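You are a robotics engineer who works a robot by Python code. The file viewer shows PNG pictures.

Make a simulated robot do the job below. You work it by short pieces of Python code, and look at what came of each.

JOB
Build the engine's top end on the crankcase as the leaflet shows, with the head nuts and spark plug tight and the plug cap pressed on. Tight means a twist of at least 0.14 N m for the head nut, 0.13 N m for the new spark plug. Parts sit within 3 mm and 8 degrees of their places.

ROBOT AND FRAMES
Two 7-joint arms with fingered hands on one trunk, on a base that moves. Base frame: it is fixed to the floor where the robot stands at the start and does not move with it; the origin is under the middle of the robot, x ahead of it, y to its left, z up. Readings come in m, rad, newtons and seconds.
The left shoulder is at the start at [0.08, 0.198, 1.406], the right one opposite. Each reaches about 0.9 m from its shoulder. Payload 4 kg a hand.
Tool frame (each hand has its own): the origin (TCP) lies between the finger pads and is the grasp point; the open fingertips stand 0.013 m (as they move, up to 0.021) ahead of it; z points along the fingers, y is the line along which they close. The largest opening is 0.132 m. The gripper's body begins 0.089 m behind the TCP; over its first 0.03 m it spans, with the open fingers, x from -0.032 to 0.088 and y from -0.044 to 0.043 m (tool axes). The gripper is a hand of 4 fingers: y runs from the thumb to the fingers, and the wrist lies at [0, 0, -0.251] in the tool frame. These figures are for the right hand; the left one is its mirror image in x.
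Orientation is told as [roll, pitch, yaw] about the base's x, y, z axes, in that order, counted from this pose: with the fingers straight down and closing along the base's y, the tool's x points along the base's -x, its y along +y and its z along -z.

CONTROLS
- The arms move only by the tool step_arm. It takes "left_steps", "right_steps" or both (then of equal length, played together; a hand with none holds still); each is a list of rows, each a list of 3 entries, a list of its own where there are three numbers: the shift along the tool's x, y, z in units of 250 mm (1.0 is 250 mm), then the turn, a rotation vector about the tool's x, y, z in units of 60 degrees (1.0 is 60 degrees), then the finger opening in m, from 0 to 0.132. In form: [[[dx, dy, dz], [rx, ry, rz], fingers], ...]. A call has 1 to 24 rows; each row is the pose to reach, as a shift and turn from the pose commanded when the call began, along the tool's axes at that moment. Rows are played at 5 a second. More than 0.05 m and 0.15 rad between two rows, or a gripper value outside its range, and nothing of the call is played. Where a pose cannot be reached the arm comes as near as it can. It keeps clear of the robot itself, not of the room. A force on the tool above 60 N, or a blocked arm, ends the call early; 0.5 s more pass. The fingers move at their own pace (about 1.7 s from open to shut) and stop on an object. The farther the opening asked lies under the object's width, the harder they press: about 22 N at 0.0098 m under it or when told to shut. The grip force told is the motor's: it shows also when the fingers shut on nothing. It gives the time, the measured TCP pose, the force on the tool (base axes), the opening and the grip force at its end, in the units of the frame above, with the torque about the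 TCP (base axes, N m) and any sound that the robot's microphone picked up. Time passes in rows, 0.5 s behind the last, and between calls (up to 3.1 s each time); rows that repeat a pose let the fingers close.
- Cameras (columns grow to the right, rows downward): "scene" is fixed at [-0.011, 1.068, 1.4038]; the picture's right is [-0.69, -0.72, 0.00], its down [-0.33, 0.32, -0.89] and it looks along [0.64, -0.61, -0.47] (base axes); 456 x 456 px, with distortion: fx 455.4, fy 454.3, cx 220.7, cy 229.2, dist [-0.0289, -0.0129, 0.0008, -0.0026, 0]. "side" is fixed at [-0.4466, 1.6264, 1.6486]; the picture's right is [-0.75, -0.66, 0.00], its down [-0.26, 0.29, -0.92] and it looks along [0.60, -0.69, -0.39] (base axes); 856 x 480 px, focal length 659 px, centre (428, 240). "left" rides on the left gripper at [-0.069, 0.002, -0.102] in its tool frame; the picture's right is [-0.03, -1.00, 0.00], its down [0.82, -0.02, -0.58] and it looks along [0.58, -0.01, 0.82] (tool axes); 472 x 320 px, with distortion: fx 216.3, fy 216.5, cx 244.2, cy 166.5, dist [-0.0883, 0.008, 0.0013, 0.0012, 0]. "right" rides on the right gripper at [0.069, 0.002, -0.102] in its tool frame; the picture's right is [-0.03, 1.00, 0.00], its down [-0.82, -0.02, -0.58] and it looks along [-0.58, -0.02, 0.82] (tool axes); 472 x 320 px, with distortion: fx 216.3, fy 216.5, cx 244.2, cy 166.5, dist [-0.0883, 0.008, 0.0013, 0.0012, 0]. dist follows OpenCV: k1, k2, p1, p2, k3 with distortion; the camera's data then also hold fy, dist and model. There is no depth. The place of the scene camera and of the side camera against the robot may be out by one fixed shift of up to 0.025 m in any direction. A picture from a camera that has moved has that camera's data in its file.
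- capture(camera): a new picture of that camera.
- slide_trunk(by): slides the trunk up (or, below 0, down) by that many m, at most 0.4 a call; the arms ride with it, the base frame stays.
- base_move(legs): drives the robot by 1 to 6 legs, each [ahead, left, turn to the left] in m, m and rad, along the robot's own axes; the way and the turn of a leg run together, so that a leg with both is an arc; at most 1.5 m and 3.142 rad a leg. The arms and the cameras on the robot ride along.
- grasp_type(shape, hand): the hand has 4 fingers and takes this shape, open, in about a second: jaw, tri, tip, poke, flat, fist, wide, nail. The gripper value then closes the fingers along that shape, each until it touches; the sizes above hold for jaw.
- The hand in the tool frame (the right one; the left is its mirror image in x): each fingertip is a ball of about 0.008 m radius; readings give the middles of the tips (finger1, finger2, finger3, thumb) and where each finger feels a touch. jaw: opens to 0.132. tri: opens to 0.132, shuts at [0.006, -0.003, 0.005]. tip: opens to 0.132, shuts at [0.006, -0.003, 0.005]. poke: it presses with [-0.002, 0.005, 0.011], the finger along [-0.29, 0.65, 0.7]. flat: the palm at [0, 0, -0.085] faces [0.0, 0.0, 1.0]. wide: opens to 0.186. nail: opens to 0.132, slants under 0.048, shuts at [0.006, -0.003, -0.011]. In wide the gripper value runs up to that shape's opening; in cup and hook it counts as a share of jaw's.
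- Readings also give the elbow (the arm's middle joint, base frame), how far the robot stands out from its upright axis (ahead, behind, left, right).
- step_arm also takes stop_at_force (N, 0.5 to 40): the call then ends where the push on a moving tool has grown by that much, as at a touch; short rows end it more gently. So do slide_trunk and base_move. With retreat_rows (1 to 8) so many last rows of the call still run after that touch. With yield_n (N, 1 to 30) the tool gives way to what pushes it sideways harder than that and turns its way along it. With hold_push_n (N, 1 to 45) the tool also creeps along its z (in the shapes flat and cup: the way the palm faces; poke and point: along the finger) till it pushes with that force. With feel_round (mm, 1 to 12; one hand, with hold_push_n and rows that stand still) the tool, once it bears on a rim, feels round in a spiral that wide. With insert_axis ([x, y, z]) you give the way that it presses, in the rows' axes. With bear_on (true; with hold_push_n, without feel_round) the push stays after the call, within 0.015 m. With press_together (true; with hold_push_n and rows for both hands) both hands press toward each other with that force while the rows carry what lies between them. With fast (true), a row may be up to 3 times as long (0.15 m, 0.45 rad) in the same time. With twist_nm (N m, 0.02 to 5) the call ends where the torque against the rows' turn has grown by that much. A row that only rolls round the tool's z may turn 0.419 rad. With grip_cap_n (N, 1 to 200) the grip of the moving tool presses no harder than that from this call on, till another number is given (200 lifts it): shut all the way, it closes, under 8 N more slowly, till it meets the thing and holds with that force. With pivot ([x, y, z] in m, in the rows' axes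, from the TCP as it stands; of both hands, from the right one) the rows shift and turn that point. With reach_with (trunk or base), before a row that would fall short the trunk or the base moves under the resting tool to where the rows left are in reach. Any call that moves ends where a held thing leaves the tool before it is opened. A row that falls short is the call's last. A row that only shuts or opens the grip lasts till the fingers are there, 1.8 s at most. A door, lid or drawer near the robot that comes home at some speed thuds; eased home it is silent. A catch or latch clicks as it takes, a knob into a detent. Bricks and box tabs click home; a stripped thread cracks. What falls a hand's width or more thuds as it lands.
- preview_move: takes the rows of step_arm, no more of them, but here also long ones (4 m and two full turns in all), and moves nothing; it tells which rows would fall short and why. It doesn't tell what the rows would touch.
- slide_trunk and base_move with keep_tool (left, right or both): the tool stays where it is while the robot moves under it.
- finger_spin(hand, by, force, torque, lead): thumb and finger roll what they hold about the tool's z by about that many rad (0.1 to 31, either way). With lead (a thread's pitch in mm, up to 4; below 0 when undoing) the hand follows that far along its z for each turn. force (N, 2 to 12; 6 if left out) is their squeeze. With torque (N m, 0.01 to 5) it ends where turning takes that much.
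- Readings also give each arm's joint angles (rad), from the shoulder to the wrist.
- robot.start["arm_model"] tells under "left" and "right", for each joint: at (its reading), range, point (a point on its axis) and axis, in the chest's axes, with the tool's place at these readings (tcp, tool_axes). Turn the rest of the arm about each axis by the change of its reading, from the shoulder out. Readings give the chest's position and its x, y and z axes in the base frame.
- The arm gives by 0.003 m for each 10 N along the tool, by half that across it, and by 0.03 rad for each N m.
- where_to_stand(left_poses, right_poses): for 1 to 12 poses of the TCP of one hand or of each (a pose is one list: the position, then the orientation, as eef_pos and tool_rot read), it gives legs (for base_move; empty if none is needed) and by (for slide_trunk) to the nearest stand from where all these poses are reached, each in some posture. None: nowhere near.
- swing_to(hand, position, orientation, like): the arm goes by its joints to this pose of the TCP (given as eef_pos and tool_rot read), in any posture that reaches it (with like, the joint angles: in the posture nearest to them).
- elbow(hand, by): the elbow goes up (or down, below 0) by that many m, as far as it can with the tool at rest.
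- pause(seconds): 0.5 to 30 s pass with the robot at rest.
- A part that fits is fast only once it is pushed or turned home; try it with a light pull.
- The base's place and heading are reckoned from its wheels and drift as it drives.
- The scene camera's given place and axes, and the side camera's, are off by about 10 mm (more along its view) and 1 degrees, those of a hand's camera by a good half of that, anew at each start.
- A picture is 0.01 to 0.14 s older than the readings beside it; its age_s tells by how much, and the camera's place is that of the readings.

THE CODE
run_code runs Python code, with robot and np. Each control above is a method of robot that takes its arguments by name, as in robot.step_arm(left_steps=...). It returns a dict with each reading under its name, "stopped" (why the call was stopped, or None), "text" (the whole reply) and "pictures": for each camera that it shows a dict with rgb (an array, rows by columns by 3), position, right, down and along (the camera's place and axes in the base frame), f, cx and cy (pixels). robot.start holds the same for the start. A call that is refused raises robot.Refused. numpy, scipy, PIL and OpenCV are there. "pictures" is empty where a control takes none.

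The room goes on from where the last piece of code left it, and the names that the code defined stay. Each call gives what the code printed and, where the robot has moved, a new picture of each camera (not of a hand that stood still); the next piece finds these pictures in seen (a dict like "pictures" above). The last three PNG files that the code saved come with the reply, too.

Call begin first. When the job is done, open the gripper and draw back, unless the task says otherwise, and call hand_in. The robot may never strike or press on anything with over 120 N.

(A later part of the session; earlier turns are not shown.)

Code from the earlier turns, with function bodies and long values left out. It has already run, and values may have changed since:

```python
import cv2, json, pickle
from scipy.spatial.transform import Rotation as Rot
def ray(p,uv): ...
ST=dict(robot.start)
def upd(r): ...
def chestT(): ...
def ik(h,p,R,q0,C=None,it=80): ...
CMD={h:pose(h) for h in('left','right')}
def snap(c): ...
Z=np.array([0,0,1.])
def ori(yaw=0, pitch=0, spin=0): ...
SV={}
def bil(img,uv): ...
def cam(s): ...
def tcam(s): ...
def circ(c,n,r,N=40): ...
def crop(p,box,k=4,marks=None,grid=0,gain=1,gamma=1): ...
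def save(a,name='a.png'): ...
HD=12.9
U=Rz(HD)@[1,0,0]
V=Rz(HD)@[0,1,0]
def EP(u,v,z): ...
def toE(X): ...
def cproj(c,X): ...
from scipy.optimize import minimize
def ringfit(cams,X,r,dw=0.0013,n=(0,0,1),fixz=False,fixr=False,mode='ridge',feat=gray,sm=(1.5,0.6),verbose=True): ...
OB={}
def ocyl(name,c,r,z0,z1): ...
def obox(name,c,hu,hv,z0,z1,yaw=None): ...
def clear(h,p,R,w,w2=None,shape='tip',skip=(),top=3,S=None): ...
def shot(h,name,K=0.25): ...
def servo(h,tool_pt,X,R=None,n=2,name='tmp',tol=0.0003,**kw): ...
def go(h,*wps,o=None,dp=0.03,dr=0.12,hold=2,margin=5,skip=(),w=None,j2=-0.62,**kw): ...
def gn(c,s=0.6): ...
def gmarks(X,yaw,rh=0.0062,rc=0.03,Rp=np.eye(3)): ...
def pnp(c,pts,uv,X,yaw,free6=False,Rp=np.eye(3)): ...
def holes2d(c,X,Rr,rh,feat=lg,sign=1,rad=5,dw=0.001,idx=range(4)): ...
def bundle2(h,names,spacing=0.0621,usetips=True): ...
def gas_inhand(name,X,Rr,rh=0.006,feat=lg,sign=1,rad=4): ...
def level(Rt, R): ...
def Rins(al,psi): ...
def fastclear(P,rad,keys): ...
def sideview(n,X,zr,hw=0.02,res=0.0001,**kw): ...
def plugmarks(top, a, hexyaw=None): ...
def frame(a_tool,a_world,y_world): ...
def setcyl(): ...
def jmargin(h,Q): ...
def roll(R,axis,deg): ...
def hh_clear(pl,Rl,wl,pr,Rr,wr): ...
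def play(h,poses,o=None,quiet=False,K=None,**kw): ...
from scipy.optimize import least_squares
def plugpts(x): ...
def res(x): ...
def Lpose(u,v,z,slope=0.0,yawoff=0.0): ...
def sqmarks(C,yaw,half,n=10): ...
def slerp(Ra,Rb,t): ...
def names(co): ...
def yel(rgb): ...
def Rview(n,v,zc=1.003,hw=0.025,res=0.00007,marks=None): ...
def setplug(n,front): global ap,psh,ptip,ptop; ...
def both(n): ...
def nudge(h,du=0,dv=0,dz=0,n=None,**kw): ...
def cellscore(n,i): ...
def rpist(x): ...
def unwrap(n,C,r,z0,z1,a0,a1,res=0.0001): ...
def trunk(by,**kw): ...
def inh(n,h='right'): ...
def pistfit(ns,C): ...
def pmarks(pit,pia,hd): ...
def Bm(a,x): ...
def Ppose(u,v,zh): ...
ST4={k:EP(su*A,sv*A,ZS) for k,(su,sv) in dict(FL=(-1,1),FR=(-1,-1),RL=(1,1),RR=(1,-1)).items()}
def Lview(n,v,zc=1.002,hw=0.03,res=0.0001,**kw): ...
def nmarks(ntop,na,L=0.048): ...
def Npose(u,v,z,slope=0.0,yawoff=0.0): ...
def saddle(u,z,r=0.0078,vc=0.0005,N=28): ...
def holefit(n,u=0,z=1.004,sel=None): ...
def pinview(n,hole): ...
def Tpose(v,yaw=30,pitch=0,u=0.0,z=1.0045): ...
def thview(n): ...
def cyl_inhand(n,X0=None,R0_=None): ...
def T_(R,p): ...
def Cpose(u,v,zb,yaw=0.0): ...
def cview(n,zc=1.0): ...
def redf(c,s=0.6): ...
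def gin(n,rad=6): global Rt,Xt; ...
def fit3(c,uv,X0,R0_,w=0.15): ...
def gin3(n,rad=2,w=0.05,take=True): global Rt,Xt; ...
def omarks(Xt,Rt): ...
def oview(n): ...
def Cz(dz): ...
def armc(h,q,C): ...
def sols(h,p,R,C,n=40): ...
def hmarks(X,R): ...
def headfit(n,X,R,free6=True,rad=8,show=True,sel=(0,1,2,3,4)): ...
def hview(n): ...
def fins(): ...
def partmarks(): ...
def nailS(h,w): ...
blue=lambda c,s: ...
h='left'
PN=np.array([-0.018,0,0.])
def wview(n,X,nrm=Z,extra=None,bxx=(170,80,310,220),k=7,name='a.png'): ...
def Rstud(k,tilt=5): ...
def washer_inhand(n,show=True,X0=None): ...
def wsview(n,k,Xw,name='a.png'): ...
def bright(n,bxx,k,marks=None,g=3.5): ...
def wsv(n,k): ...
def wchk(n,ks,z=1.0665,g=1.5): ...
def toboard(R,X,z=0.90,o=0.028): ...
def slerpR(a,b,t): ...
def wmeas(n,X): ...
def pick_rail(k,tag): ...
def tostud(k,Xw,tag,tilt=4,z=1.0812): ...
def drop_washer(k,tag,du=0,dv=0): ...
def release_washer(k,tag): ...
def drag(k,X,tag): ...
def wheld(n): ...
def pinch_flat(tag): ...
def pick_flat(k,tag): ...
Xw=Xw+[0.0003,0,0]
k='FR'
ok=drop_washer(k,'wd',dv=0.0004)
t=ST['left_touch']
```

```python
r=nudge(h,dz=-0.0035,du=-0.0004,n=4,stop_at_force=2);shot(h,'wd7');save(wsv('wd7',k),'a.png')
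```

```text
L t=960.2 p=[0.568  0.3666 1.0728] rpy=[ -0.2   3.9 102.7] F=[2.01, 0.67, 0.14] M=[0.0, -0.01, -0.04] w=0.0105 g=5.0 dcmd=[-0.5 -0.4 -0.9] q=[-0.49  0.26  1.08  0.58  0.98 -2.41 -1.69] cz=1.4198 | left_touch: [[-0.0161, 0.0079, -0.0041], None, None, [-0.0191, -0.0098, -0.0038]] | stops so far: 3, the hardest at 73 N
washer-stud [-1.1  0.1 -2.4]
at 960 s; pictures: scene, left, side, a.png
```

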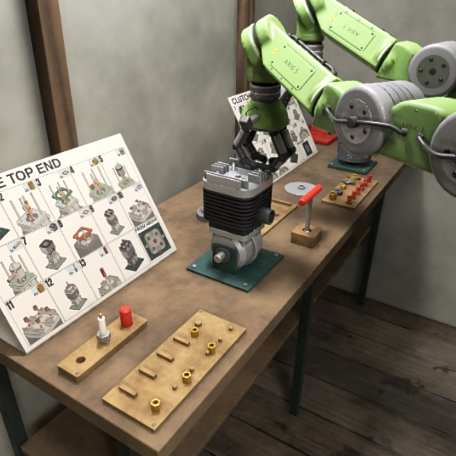

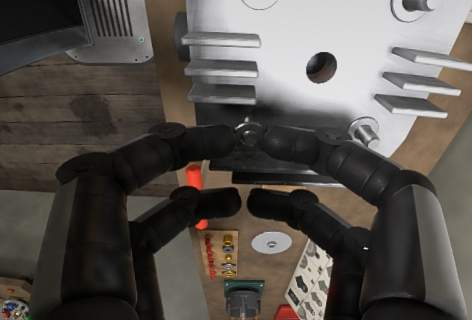

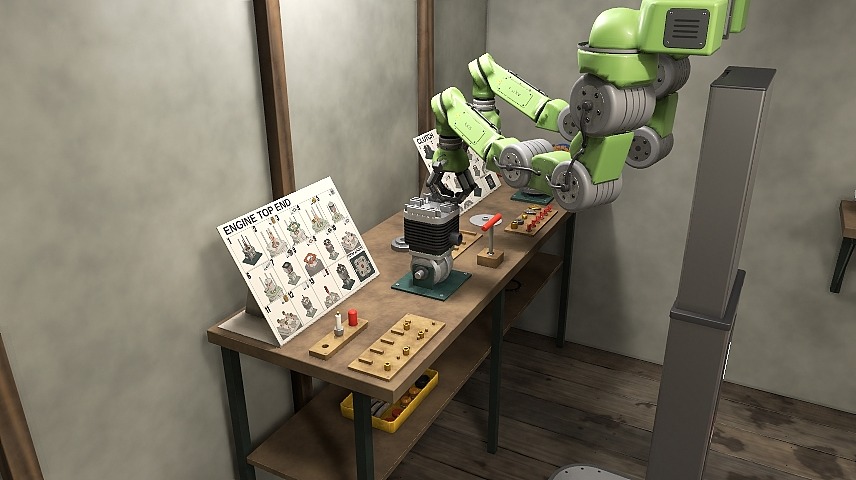

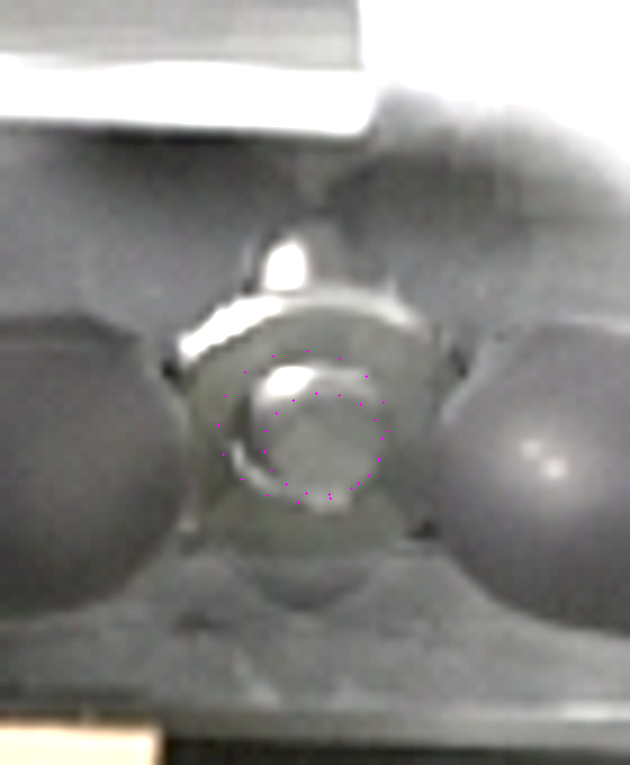

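```python
r=nudge(h,dz=-0.0025,du=0.0006,n=3,stop_at_force=2.5)
release_washer(k,'wd')
r=go(h,(EP(-0.045,0.0,1.115),ori(0,0,-180)),quiet=True);shot(h,'wall')
save(wchk('wall',list(ST4),z=1.0655,g=1.0)[:, :],'a.png')
```

```text
L t=961.4 p=[0.5676 0.3677 1.0711] rpy=[ -0.2   3.9 102.7] F=[-0.36, 0.15, -0.32] M=[-0.01, -0.02, 0.01] w=0.0102 g=5.4 dcmd=[-1.4  0.8  0.5] q=[-0.49  0.26  1.07  0.59  0.97 -2.4  -1.7 ] cz=1.4198 | left_touch: [[-0.0157, 0.0068, -0.0051], None, None, [-0.0181, -0.0111, -0.0027]] | stops so far: 3, the hardest at 73 N
L t=963.8 p=[0.5677 0.3677 1.0711] rpy=[ -0.2   3.9 102.7] F=[-0.17, 0.16, 0.12] M=[0.01, 0.0, 0.0] w=0.0296 g=0.1 dcmd=[-0.9  0.6  0.3] q=[-0.49  0.26  1.07  0.59  0.97 -2.4  -1.7 ] cz=1.4198 | stops so far: 3, the hardest at 73 N
L t=965.8 p=[0.5693 0.3659 1.1059] rpy=[ -0.2   3.9 102.8] F=[0.02, -0.33, -0.02] M=[-0.01, 0.01, 0.0] w=0.0296 g=0.1 dcmd=[ 0.7 -1.2  0.1] q=[-0.49  0.29  1.16  0.51  1.04 -2.49 -1.63] cz=1.4198 | stops so far: 3, the hardest at 73 N
at 969 s; pictures: scene, left, side, b.png
```

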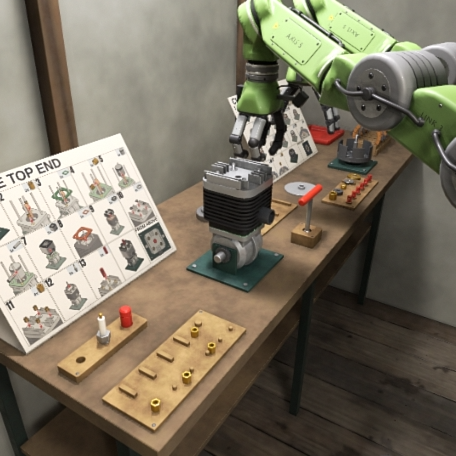

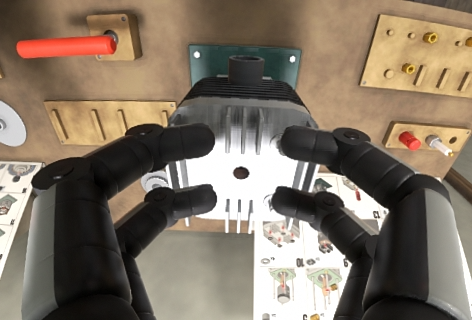

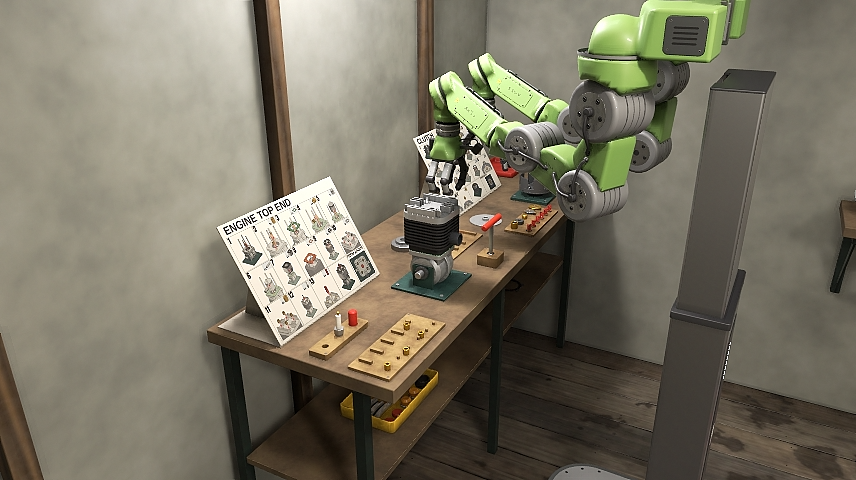

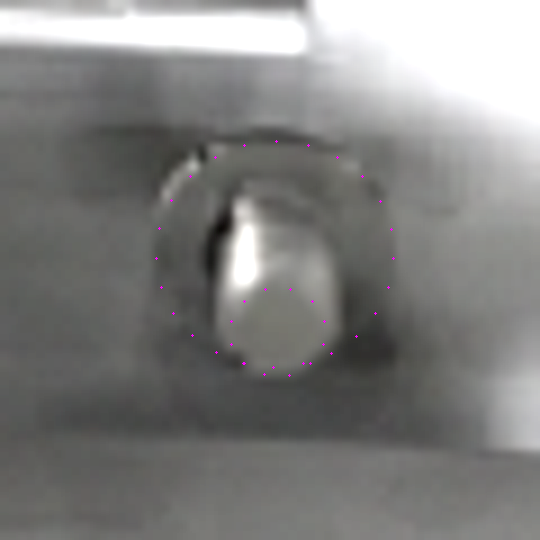

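```python
C=chestT().copy();C[2,3]=1.43
for hh,q0 in(('right',[-0.37,0.19,1.22,0.6,1.97,2.76,-0.78]),('left',[-0.4,0.3,1.2,0.4,1.0,-2.5,0])):
  for k in ST4:
    q=np.array(q0);out=[]
    for z in np.arange(1.15,1.30,0.01):
        R=ori(0,0,90 if hh=='right' else -180)
        q2,e=ik(hh,np.r_[ST4[k][:2],z],R,q,C,it=200)
        if e>1e-3:break
        q=q2;zz=z
    print(hh,k,round(zz,3),q.round(2))
print(OB['wrench'],OB['wshaft'],OB['wblock'])
```

```text
right FL 1.24 [-0.44  0.48  1.51  0.07  1.87  2.83 -0.85]
right FR 1.22 [-0.33  0.3   1.63  0.13  1.87  2.83 -0.97]
right RL 1.29 [-0.4   0.94  1.05  0.06  1.87  2.83 -0.9 ]
right RR 1.26 [-0.29  0.74  1.22  0.1   1.87  2.83 -1.  ]
left FL 1.23 [-0.37  0.37  1.6   0.08  1.26 -2.82  0.09]
left FR 1.24 [-0.49  0.55  1.43  0.06  1.22 -2.78  0.16]
left RL 1.27 [-0.33  0.79  1.19  0.06  1.25 -2.82  0.04]
left RR 1.3 [-0.43  1.03  0.95  0.06  1.25 -2.81  0.13]
('c', array([0.5437, 0.2119, 0.9709]), array([ 0.2319, -0.97  ,  0.0727]), 0.012, np.float64(0.05262747092194453)) ('c', array([0.5437, 0.2119, 0.9237]), array([0., 0., 1.]), 0.008, np.float64(0.043744428162085125)) ('b', array([0.5437, 0.2119, 0.8675]), array([0.032 , 0.032 , 0.0175]), None)
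at 969 s; pictures: none, as the robot has not moved
```

```python
r=go('left',(EP(-0.04,0.22,1.10),ori(0,0,-180)),quiet=True)
h='right'
vs=[(EP(-0.091,-0.215,1.03),ori(0,0,90)),(EP(-0.03,-0.194,1.02),ori(0,0,180)),(EP(-0.12,-0.20,1.02),ori(0,15,0)),(EP(-0.09,-0.29,1.0),ori(60,20,30))]
for i,(p,R) in enumerate(vs):
    if i==2: go(h,(EP(-0.08,-0.2,1.04),ori(0,0,90)),quiet=True)
    r=go(h,(p,R),quiet=True);shot(h,f'wr{i}');print(ST['right_joint angles'])
ims=[]
for i in range(4):
    c=cam(f'wr{i}');u_=cproj(c,EP(-0.091,-0.194,0.94))[0]
    ims.append(crop(SV[f'wr{i}'],(int(u_[0])-110,int(u_[1])-90,int(u_[0])+110,int(u_[1])+110),3))
save(np.vstack([np.hstack(ims[:2]),np.hstack(ims[2:])]),'a.png')
```

```text
[0.082, -0.361, 1.454, 0.862, 2.121, 2.55, -1.134]
[0.024, -0.08, 1.438, 0.447, 2.318, 2.271, -2.442]
[0.072, -0.435, 0.901, 1.705, 2.225, 2.456, 0.539]
[0.466, -0.225, 1.063, 1.124, 2.539, 2.487, -1.332]
at 988 s; pictures: scene, right, left, side, a.png
```

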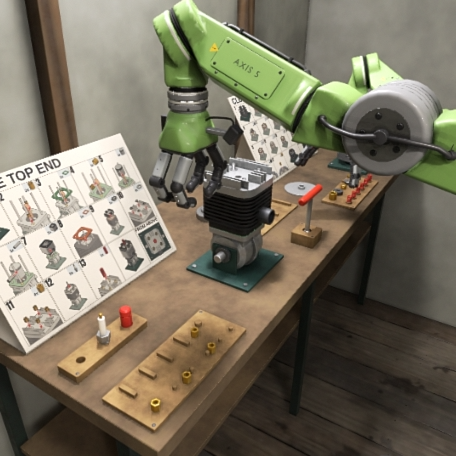

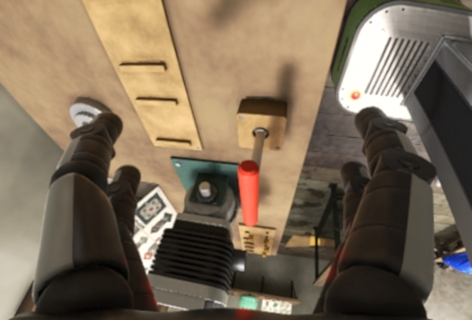

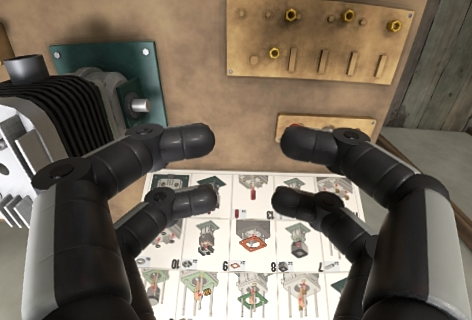

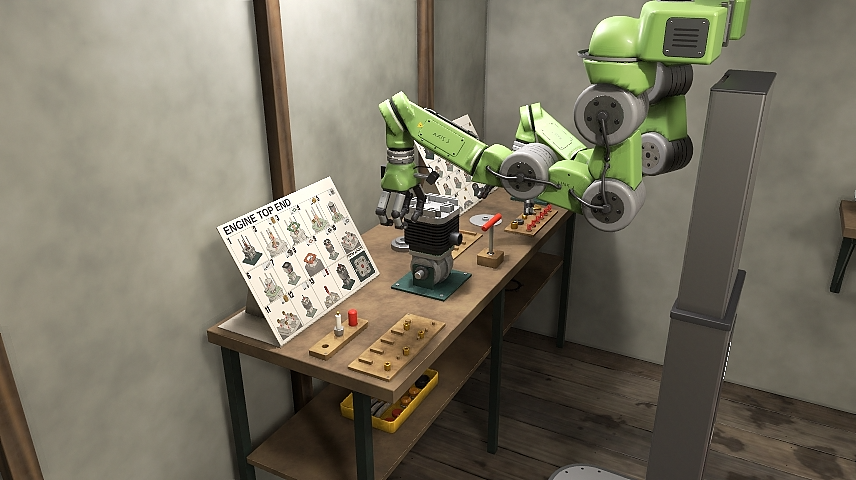

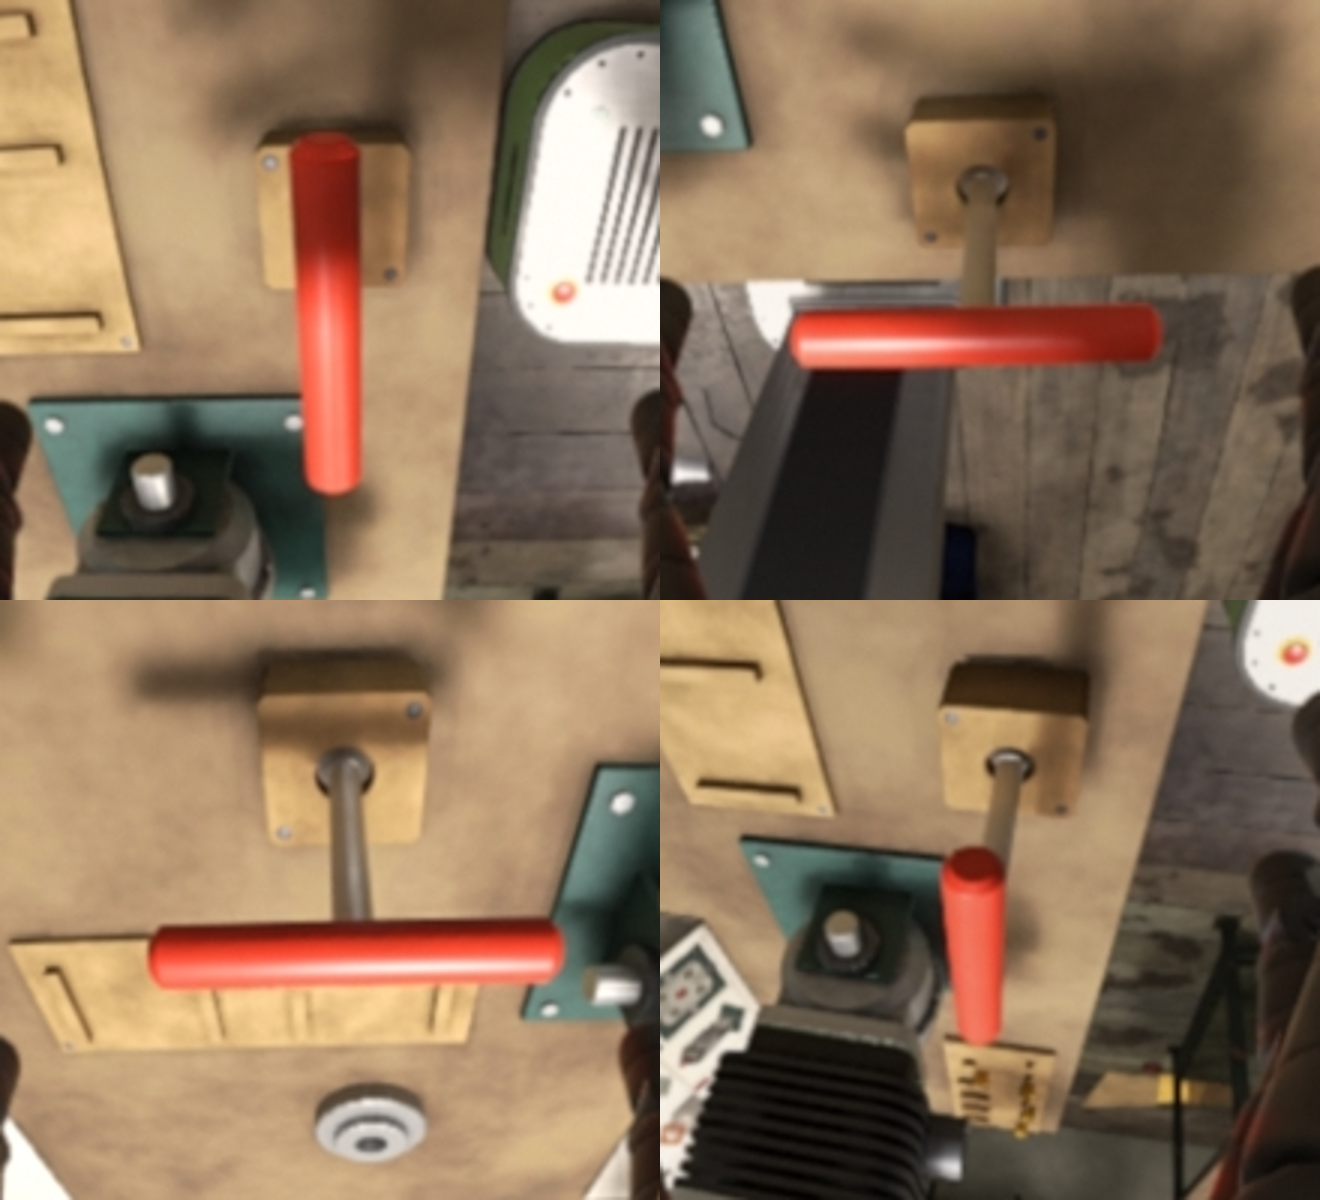

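```python
def redpts(n,seed):
    a=SV[n]['rgb'].astype(float);f=(a[...,0]-a[...,1])/(a[...,0]+a[...,1]+20)
    big=cv2.resize(f,None,fx=4,fy=4,interpolation=cv2.INTER_CUBIC);m=(big>0.27).astype(np.uint8)
    m=cv2.morphologyEx(m,cv2.MORPH_CLOSE,np.ones((21,21),np.uint8))
    cs,_=cv2.findContours(m,cv2.RETR_EXTERNAL,cv2.CHAIN_APPROX_NONE)
    cs=[c for c in cs if cv2.pointPolygonTest(c,(float(seed[0]*4),float(seed[1]*4)),True)>-30];c=max(cs,key=cv2.contourArea)
    c=cv2.convexHull(c)[:,0,:].astype(float);c=np.r_[c,c[:1]];s=np.r_[0,np.cumsum(np.linalg.norm(np.diff(c,axis=0),axis=1))];t=np.linspace(0,s[-1],90)
    return (np.c_[np.interp(t,s,c[:,0]),np.interp(t,s,c[:,1])]+.5)/4-.5
def segdist(o,D,a,b):
    ts=np.linspace(0,1,60);P=a+np.outer(ts,b-a)-o
    return np.sqrt(np.maximum(0,(P**2).sum(1)[None]-(D@P.T)**2)).min(1)
obs=[]
for i in range(4):
    c=cam(f'wr{i}');uv_=redpts(f'wr{i}',cproj(c,EP(-0.091,-0.194,0.97))[0]);rs=[ray(c,u) for u in uv_];obs.append((rs[0][0],np.array([r_[1]/np.linalg.norm(r_[1]) for r_ in rs])))
def res_(x): return np.concatenate([segdist(o,D,x[:3],x[3:6])-x[6] for o,D in obs])*1000
s=least_squares(res_,np.r_[EP(-0.091,-0.155,0.97),EP(-0.091,-0.235,0.97),0.008],x_scale=0.001,loss='soft_l1',f_scale=0.5)
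print(np.round(toE(s.x[:3]),4),np.round(toE(s.x[3:6]),4),s.x[6],np.abs(s.fun).mean())
WH=(s.x[:3]+s.x[3:6])/2;WD=(s.x[:3]-s.x[3:6]);print(np.linalg.norm(WD));WD/=np.linalg.norm(WD);print(np.round(toE(WH),4),WD@U,WD@V,WD[2])
x=ringfit(['wr1','wr2','wr3'],EP(-0.091,-0.194,0.88),0.0105,dw=0.001,mode='darkin');WB=x[:3];print(np.round(toE(WB),4))
ims=[]
for n in['wr1','wr2','wr3']:
    c=cam(n);u_=cproj(c,WB)[0];ims.append(crop(SV[n],(int(u_[0])-30,int(u_[1])-30,int(u_[0])+30,int(u_[1])+40),8,marks=cproj(c,np.vstack([circ(WB,Z,x[3],20),np.linspace(WB,WH,20)]))))
save(np.hstack(ims),'a.png')
```

```text
[-0.0898 -0.1413  0.9756] [-0.0903 -0.2375  0.9748] 0.009075291489373749 0.5390974913888772
0.0961568976454179
[-0.0901 -0.1894  0.9752] 0.006086197917579313 0.99994599524985 0.00842405951398146
[0.5438 0.2176 0.8789 0.0112] [11. 34. 31.]
[-0.0901 -0.1889  0.8789]
at 988 s; pictures: a.png
```

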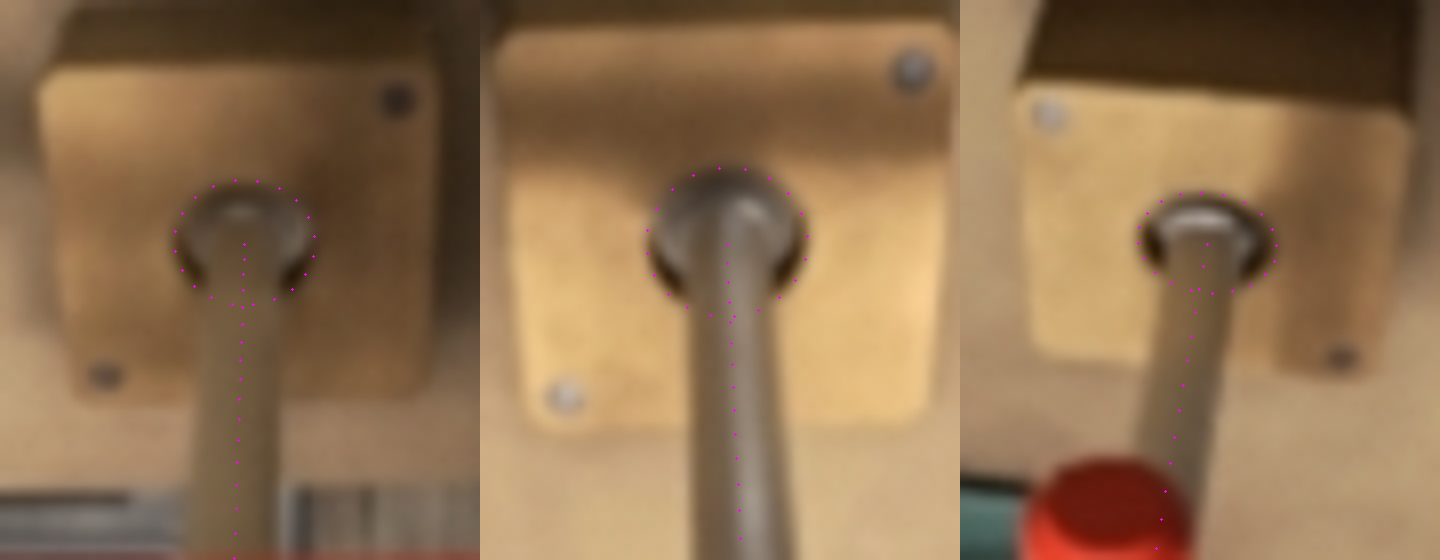

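```python
OB['wrench']=('c',WH.copy(),WD.copy(),0.0095,0.056);ocyl('wshaft',WH,0.006,0.879,0.97);obox('wblock',WB,0.03,0.03,0.85,0.88,HD)
r=go('right',(EP(-0.09,-0.24,1.04),ori(0,0,90)),(EP(-0.09,-0.1894,1.04),ori(0,0,90)),quiet=True)
h='left'
def hexpts(a,R,n=6):
    V_=[np.array([np.cos(np.radians(a+30+60*i)),np.sin(np.radians(a+30+60*i)),0])*R/np.cos(np.pi/6) for i in range(7)]
    return np.array([V_[i]+(V_[i+1]-V_[i])*t for i in range(6) for t in np.linspace(0.1,0.9,n)])
def nutfit(ns,X,a0=None,af=0.0065,srch=1.5,verbose=True,rb=0.0042):
    # a: direction of a flat's normal (deg, base frame); X: centre of the top face
    cs=[cam(n) if isinstance(n,str) else n for n in ns];gs=[cv2.GaussianBlur(c['rgb'].astype(float),(0,0),0.6) for c in cs];un=circ([0,0,0],Z,1,24)
    def sc(y):
        P=X+np.array([y[0],y[1],0])/1000;t=0
        for c,g in zip(cs,gs):
            sm=lambda Q:(lambda uv:np.stack([bil(g[...,j],uv) for j in range(3)],1))(cproj(c,Q))
            t+=np.minimum(np.linalg.norm(sm(P+hexpts(y[2],af-0.0005))-sm(P+hexpts(y[2],af+0.0005)),axis=1),70).mean()+0.6*np.minimum(np.linalg.norm(sm(P+un*(rb+0.0005))-sm(P+un*(rb-0.0005)),axis=1),70).mean()
        return -t
    angs=np.arange(0,60,10) if a0 is None else [a0];gr=np.arange(-srch,srch+.01,0.75)
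    b=min((sc([x,y,a]),x,y,a) for x in gr for y in gr for a in angs)
    s=minimize(sc,b[1:],method='Nelder-Mead',options=dict(initial_simplex=np.array(b[1:])+np.r_[np.zeros((1,3)),np.diag([.4,.4,4])],xatol=.03,fatol=.03))
    P=X+np.array([s.x[0],s.x[1],0])/1000
    if verbose:print('nut',P.round(4),'ang',round(s.x[2],1),round(s.fun,1))
    return P,s.x[2]
def nutmarks(P,a,R=np.eye(3)): return P+np.vstack([hexpts(a,0.0065,4),circ([0,0,0],Z,0.0042,12),hexpts(a,0.0065,2)-[0,0,0.014]])@R.T
NUT={};ims=[]
for k,ns in(('n1',['wb0','wb2']),('n2',['wb0','wb1','wb2']),('n3',['wb0','wb1']),('n4',['wb0','wb1'])):
    NUT[k]=nutfit(ns,np.r_[OB[k][1][:2],0.872]);c=cam(ns[-1]);u_=cproj(c,NUT[k][0])[0]
    ims.append(crop(SV[ns[-1]],(int(u_[0])-22,int(u_[1])-26,int(u_[0])+22,int(u_[1])+18),8,marks=cproj(c,nutmarks(*NUT[k]))))
save(np.hstack(ims),'a.png')
```

```text
nut [0.3842 0.8054 0.872 ] ang 42.0 -146.4
nut [0.3942 0.7372 0.872 ] ang 2.2 -276.3
nut [0.4154 0.6633 0.872 ] ang 47.0 -215.1
nut [0.4655 0.6574 0.872 ] ang 3.2 -182.1
at 989 s; pictures: scene, right, side, a.png
```

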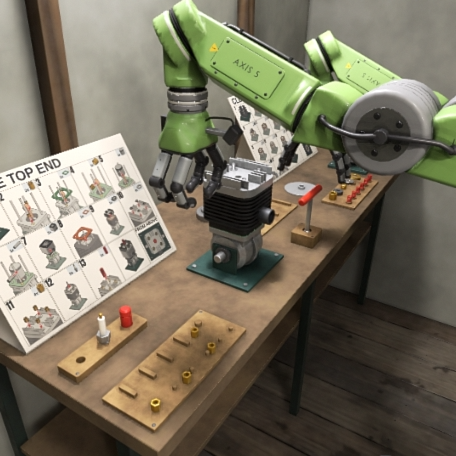

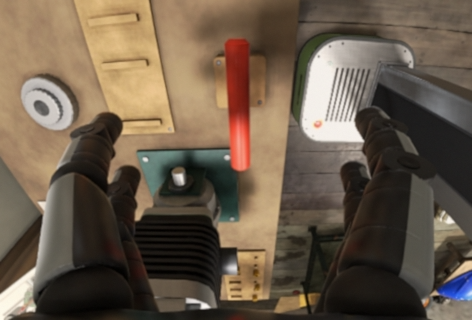

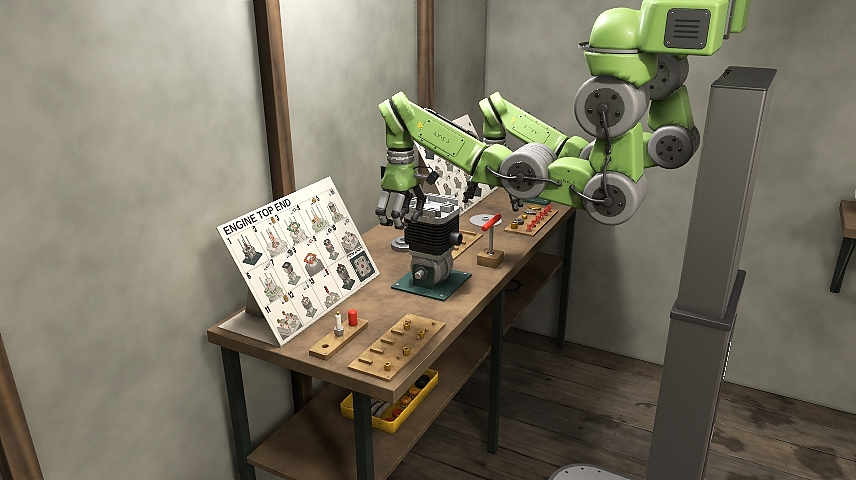

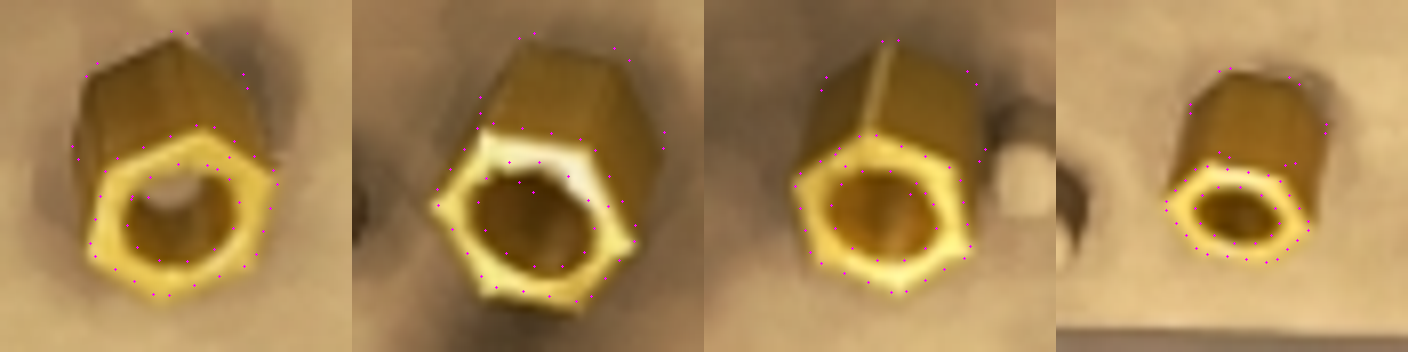

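```python
def nutR(a,pref=0):
    yw=(a-HD-270-pref+30)%60-30+pref;return ori(yw,0,-180)
def nutview(n,P,a,name='a.png',bxx=(195,75,305,185),k=8):
    im=crop(SV[n],bxx,k,marks=cproj(cam(n),nutmarks(P,a)),gamma=.85)
    if name:save(im,name)
    return im
def pick_nut(k,tag,pref=0,ztcp=0.8658,far=True):
    P,a=NUT[k];R=nutR(a,pref)
    if far: toboard(R,P,0.89,o=0.022)
    else: go(h,(np.r_[P[:2],0.93]-R@PN,R),(np.r_[P[:2],0.89]-R@PN,R),o=0.022,quiet=True)
    servo(h,PN,np.r_[P[:2],0.877],R,name=tag+'1');P,a=nutfit([tag+'1'],P,a);R=nutR(a,pref)
    print(clear(h,np.r_[P[:2],ztcp]-R@PN,R,None,S=nailS(h,0.022),skip=(k,'board')))
    servo(h,PN,np.r_[P[:2],ztcp],R,name=tag+'2',stop_at_force=2.5);P,a=nutfit([tag+'2'],P,a)
    p_,R_=cam(tag+'2')['tp'];e=R_.T@(P-p_);print('in tool',e.round(4));nutview(tag+'2',P,a);NUT[k]=(P,a);return e
e=pick_nut('n2','na',far=False)
```

```text
servo err est [-0.4  0.1 -0.1] meas [-0.7  0.2 -0.2] F [0.5, 1.1, 0.5]
nut [0.3944 0.7373 0.872 ] ang -0.5 -70.3
[(0.3, 'peg2'), (3.7, 'peg1'), (5.0, 'rail2')]
servo err est [-0.2  0.1  0.3] meas [-0.5  0.1  0.6] F [0.5, -0.6, 0.0]
nut [0.3944 0.7379 0.872 ] ang -0.5 -96.2
in tool [-0.0176 -0.0003 -0.0059]
at 995 s; pictures: scene, left, side, a.png
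```

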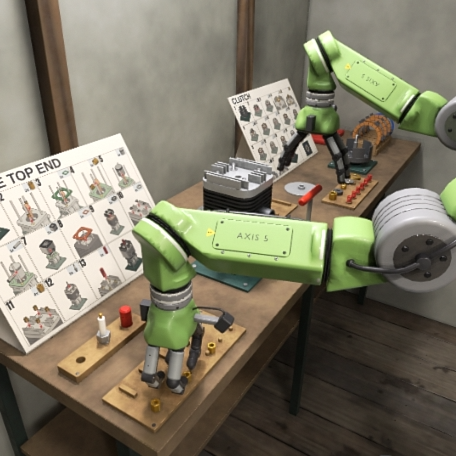

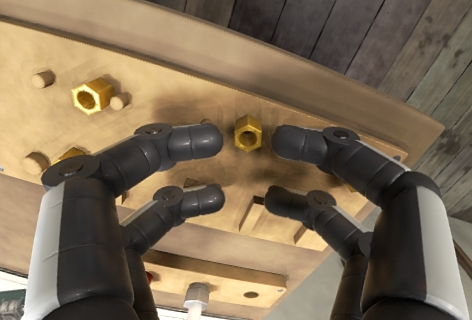

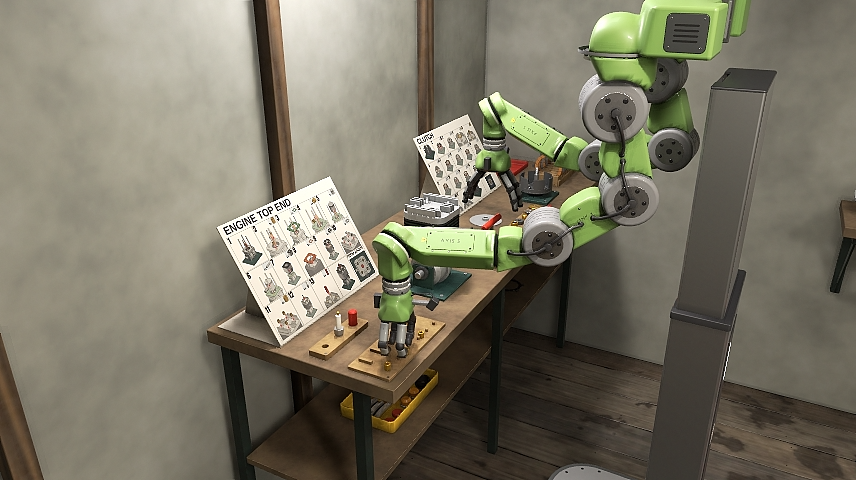

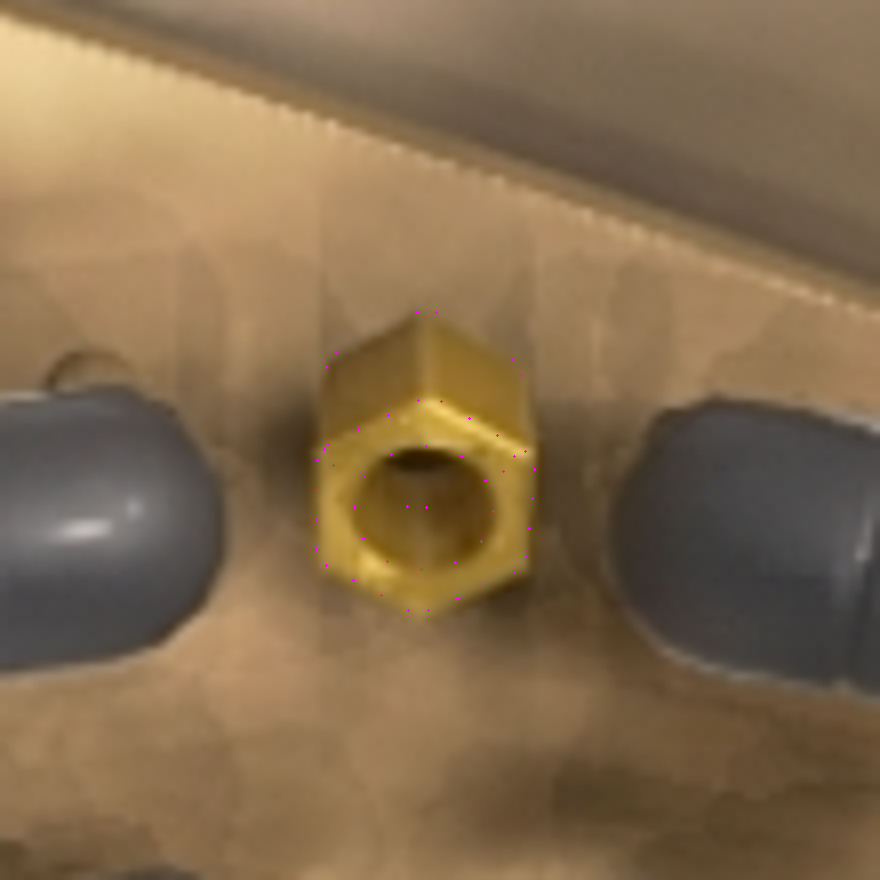

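```python
def nut_inhand(n,e,a=30,show=True):
    # tool frame: nut axis along +z(tool) pointing down; use a flipped frame so that 'up' is +Z
    c=dict(tcam(n));F=np.diag([1,-1,-1.])
    for kk in('position','right','down','along'):c[kk]=F@c[kk]
    P,a=nutfit([c],F@e,a)
    if show:save(crop(SV[n],(195,75,305,185),8,marks=cproj(c,nutmarks(P,a)),gamma=.85),'a.png')
    return F@P,a
r=play(h,[CMD[h]]*8,o=0.002,grip_cap_n=6);print(ST['left_fingertips'])
r=nudge(h,dz=0.015,n=5);shot(h,'na3')
Xn,an=nut_inhand('na3',e)
```

```text
L t=997.7 p=[0.4096 0.7457 0.8662] rpy=[   0.2   -0.3 -150.5] F=[-0.13, -0.09, 1.56] M=[0.0, 0.06, 0.0] w=0.0037 g=6.2 dcmd=[-0.2 -0.6  0.2] q=[ 0.36 -0.27  1.04  0.8   0.62 -1.91 -1.  ] cz=1.4134 | left_touch: [[-0.0146, 0.0056, -0.0039], None, None, [-0.0179, -0.0071, -0.0039]] | stops so far: 3, the hardest at 73 N
[[-0.0183, 0.0102, -0.0108], [0.018, 0.0061, -0.0121], [0.0178, -0.0069, -0.0117], [-0.0176, -0.0121, -0.0099]]
L t=999.6 p=[0.4106 0.7464 0.8808] rpy=[   0.2   -0.2 -150.5] F=[-0.11, -0.06, 0.19] M=[0.01, 0.01, 0.0] w=0.0028 g=5.8 dcmd=[ 0.8  0.1 -0.2] q=[ 0.36 -0.29  1.08  0.81  0.64 -1.96 -0.98] cz=1.4134 | left_touch: [[-0.0199, 0.0061, -0.0039], None, None, [-0.0167, -0.0068, -0.0018]] | stops so far: 3, the hardest at 73 N
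nut [-0.0186  0.0013  0.0059] ang 32.9 -34.3
at 1000 s; pictures: scene, left, side, a.png
```

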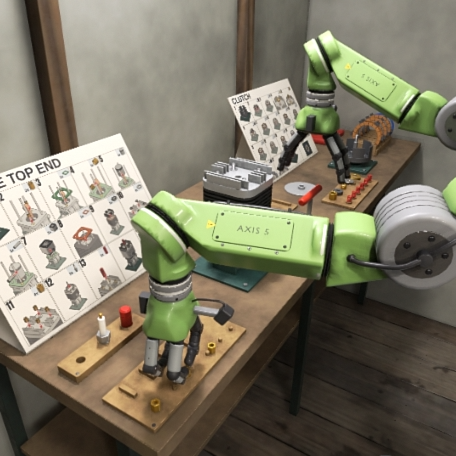

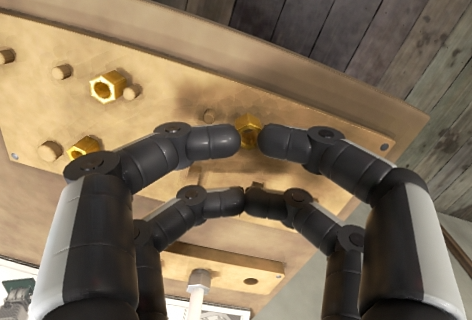

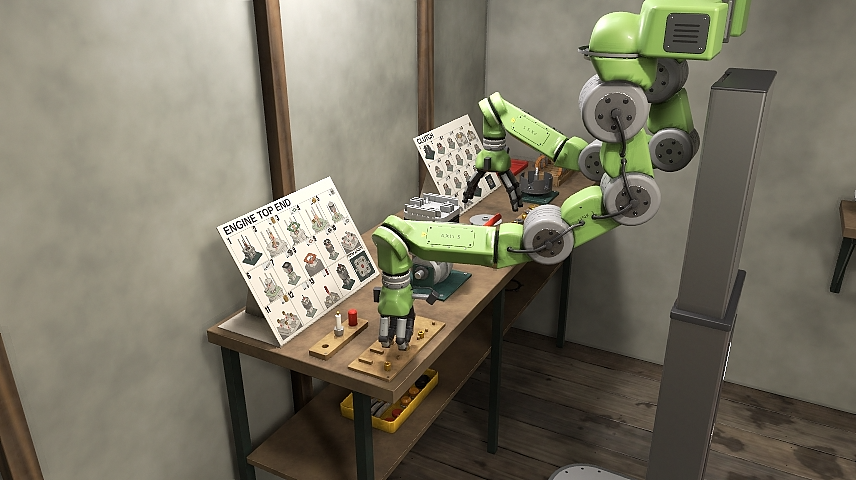

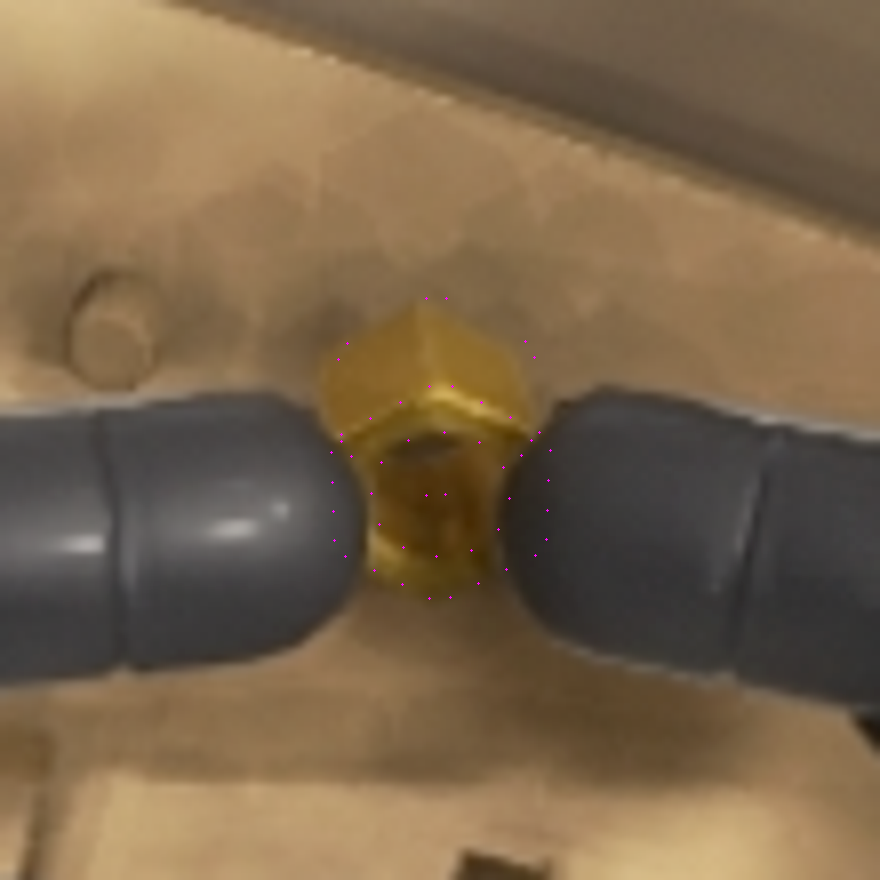

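```python
r=upd(robot.pause(seconds=2.5));shot(h,'na3b');print(ST['left_touch'],ST['left_gripper_width'])
save(np.hstack([crop(SV[n],(220,100,280,160),10,gamma=.85,grid=10) for n in('na2','na3','na3b')]),'a.png')
```

```text
[[-0.0201, 0.0064, -0.0025], None, None, [-0.0169, -0.0075, -0.0024]] 0.0027
at 1002 s; pictures: scene, side, a.png
```

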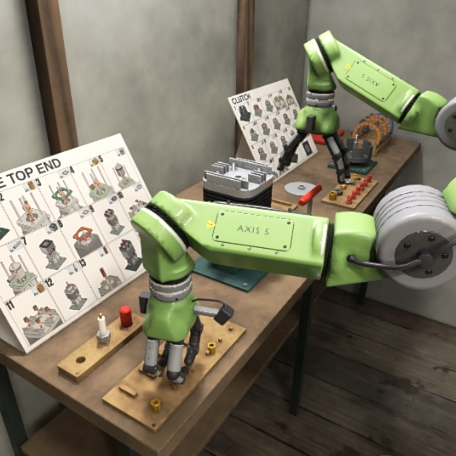

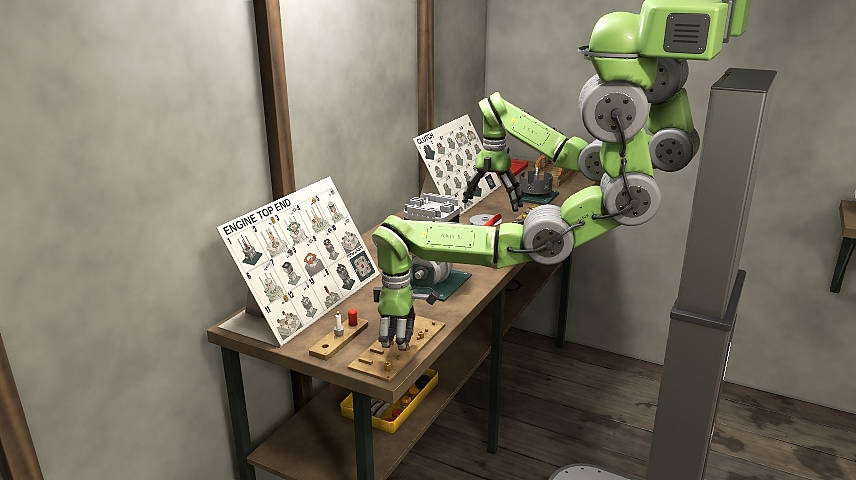

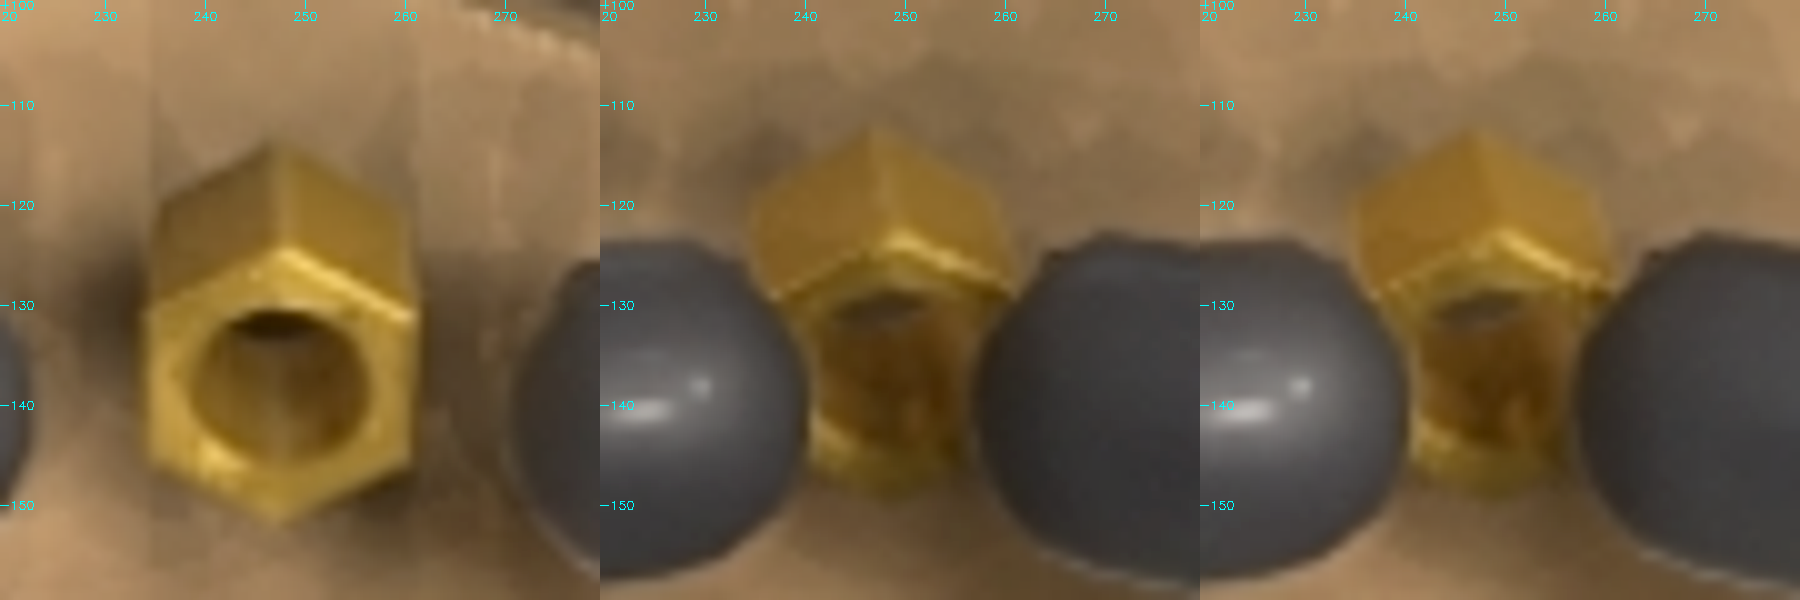

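```python
Nb=np.array([-0.0176,-0.0001,0.010]);Nt=np.array([-0.0176,-0.0012,-0.004])
def Rnut(yaw,Nb,Nt):
    R=ori(yaw,0,-180);a=R@(Nb-Nt);a/=np.linalg.norm(a);ax=np.cross(a,-Z);return Rot.from_rotvec(ax).as_matrix()@R
def nut_to(k,tag,yaw=90,z=1.0803):
    Rs=Rnut(yaw,Nb,Nt);R0_=CMD[h][1]
    go(h,(CMD[h][0]+Z*0.05,None),margin=None,quiet=True,dp=0.02)
    go(h,(EP(-0.05,0.26,1.08),slerpR(R0_,Rs,0.3)),(EP(0.0,0.15,1.125),slerpR(R0_,Rs,0.6)),(np.r_[ST4[k][:2],1.11]-Rs@Nb,Rs),quiet=True,dp=0.02,dr=0.08)
    servo(h,Nb,np.r_[ST4[k][:2],z+0.009],Rs,name=tag+'4',n=1)
    servo(h,Nb,np.r_[ST4[k][:2],z],Rs,name=tag+'5',stop_at_force=2);print(ST['left_touch'],ST['left_joint angles'],ST['chest position'])
    return Rs
def nsv(n,k,g=2.0):
    hx=hexpts(30,0.0065,3)
    mk=np.vstack([cproj(tcam(n),np.vstack([Nt+hx,Nb+hx])),cproj(cam(n),np.vstack([circ(ST4[k],Z,.0032,12),circ(np.r_[ST4[k][:2],1.0655],Z,.0086,24)]))])
    p_,R_=cam(n)['tp'];print('nut bottom-stud',np.round((toE(p_+R_@Nb)-toE(ST4[k]))*1000,1))
    return bright(n,(212,75,282,165),9,mk,g=g)
OB.pop('n2');k='RL';Rs=nut_to(k,'na');save(np.hstack([nsv('na4',k),nsv('na5',k)]),'a.png')
```

```text
servo err est [-0.4 -0.5 -0.5] meas [-0.7 -0.9 -1. ] F [-0.5, -0.1, -1.3]
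servo err est [-0.4  0.1 -0.6] meas [-0.9  0.3 -1.3] F [0.0, -0.3, 0.3]
[[-0.019, 0.0054, -0.0027], None, None, [-0.0192, -0.0071, -0.0021]] [-0.29, 0.572, 1.115, 0.07, 0.874, -2.313, 1.175] [0.0306, 0.3224, 1.4061]
nut bottom-stud [-0.4 -0.4 10.5]
nut bottom-stud [-0.4  0.2  1.4]
at 1013 s; pictures: scene, left, side, a.png
```

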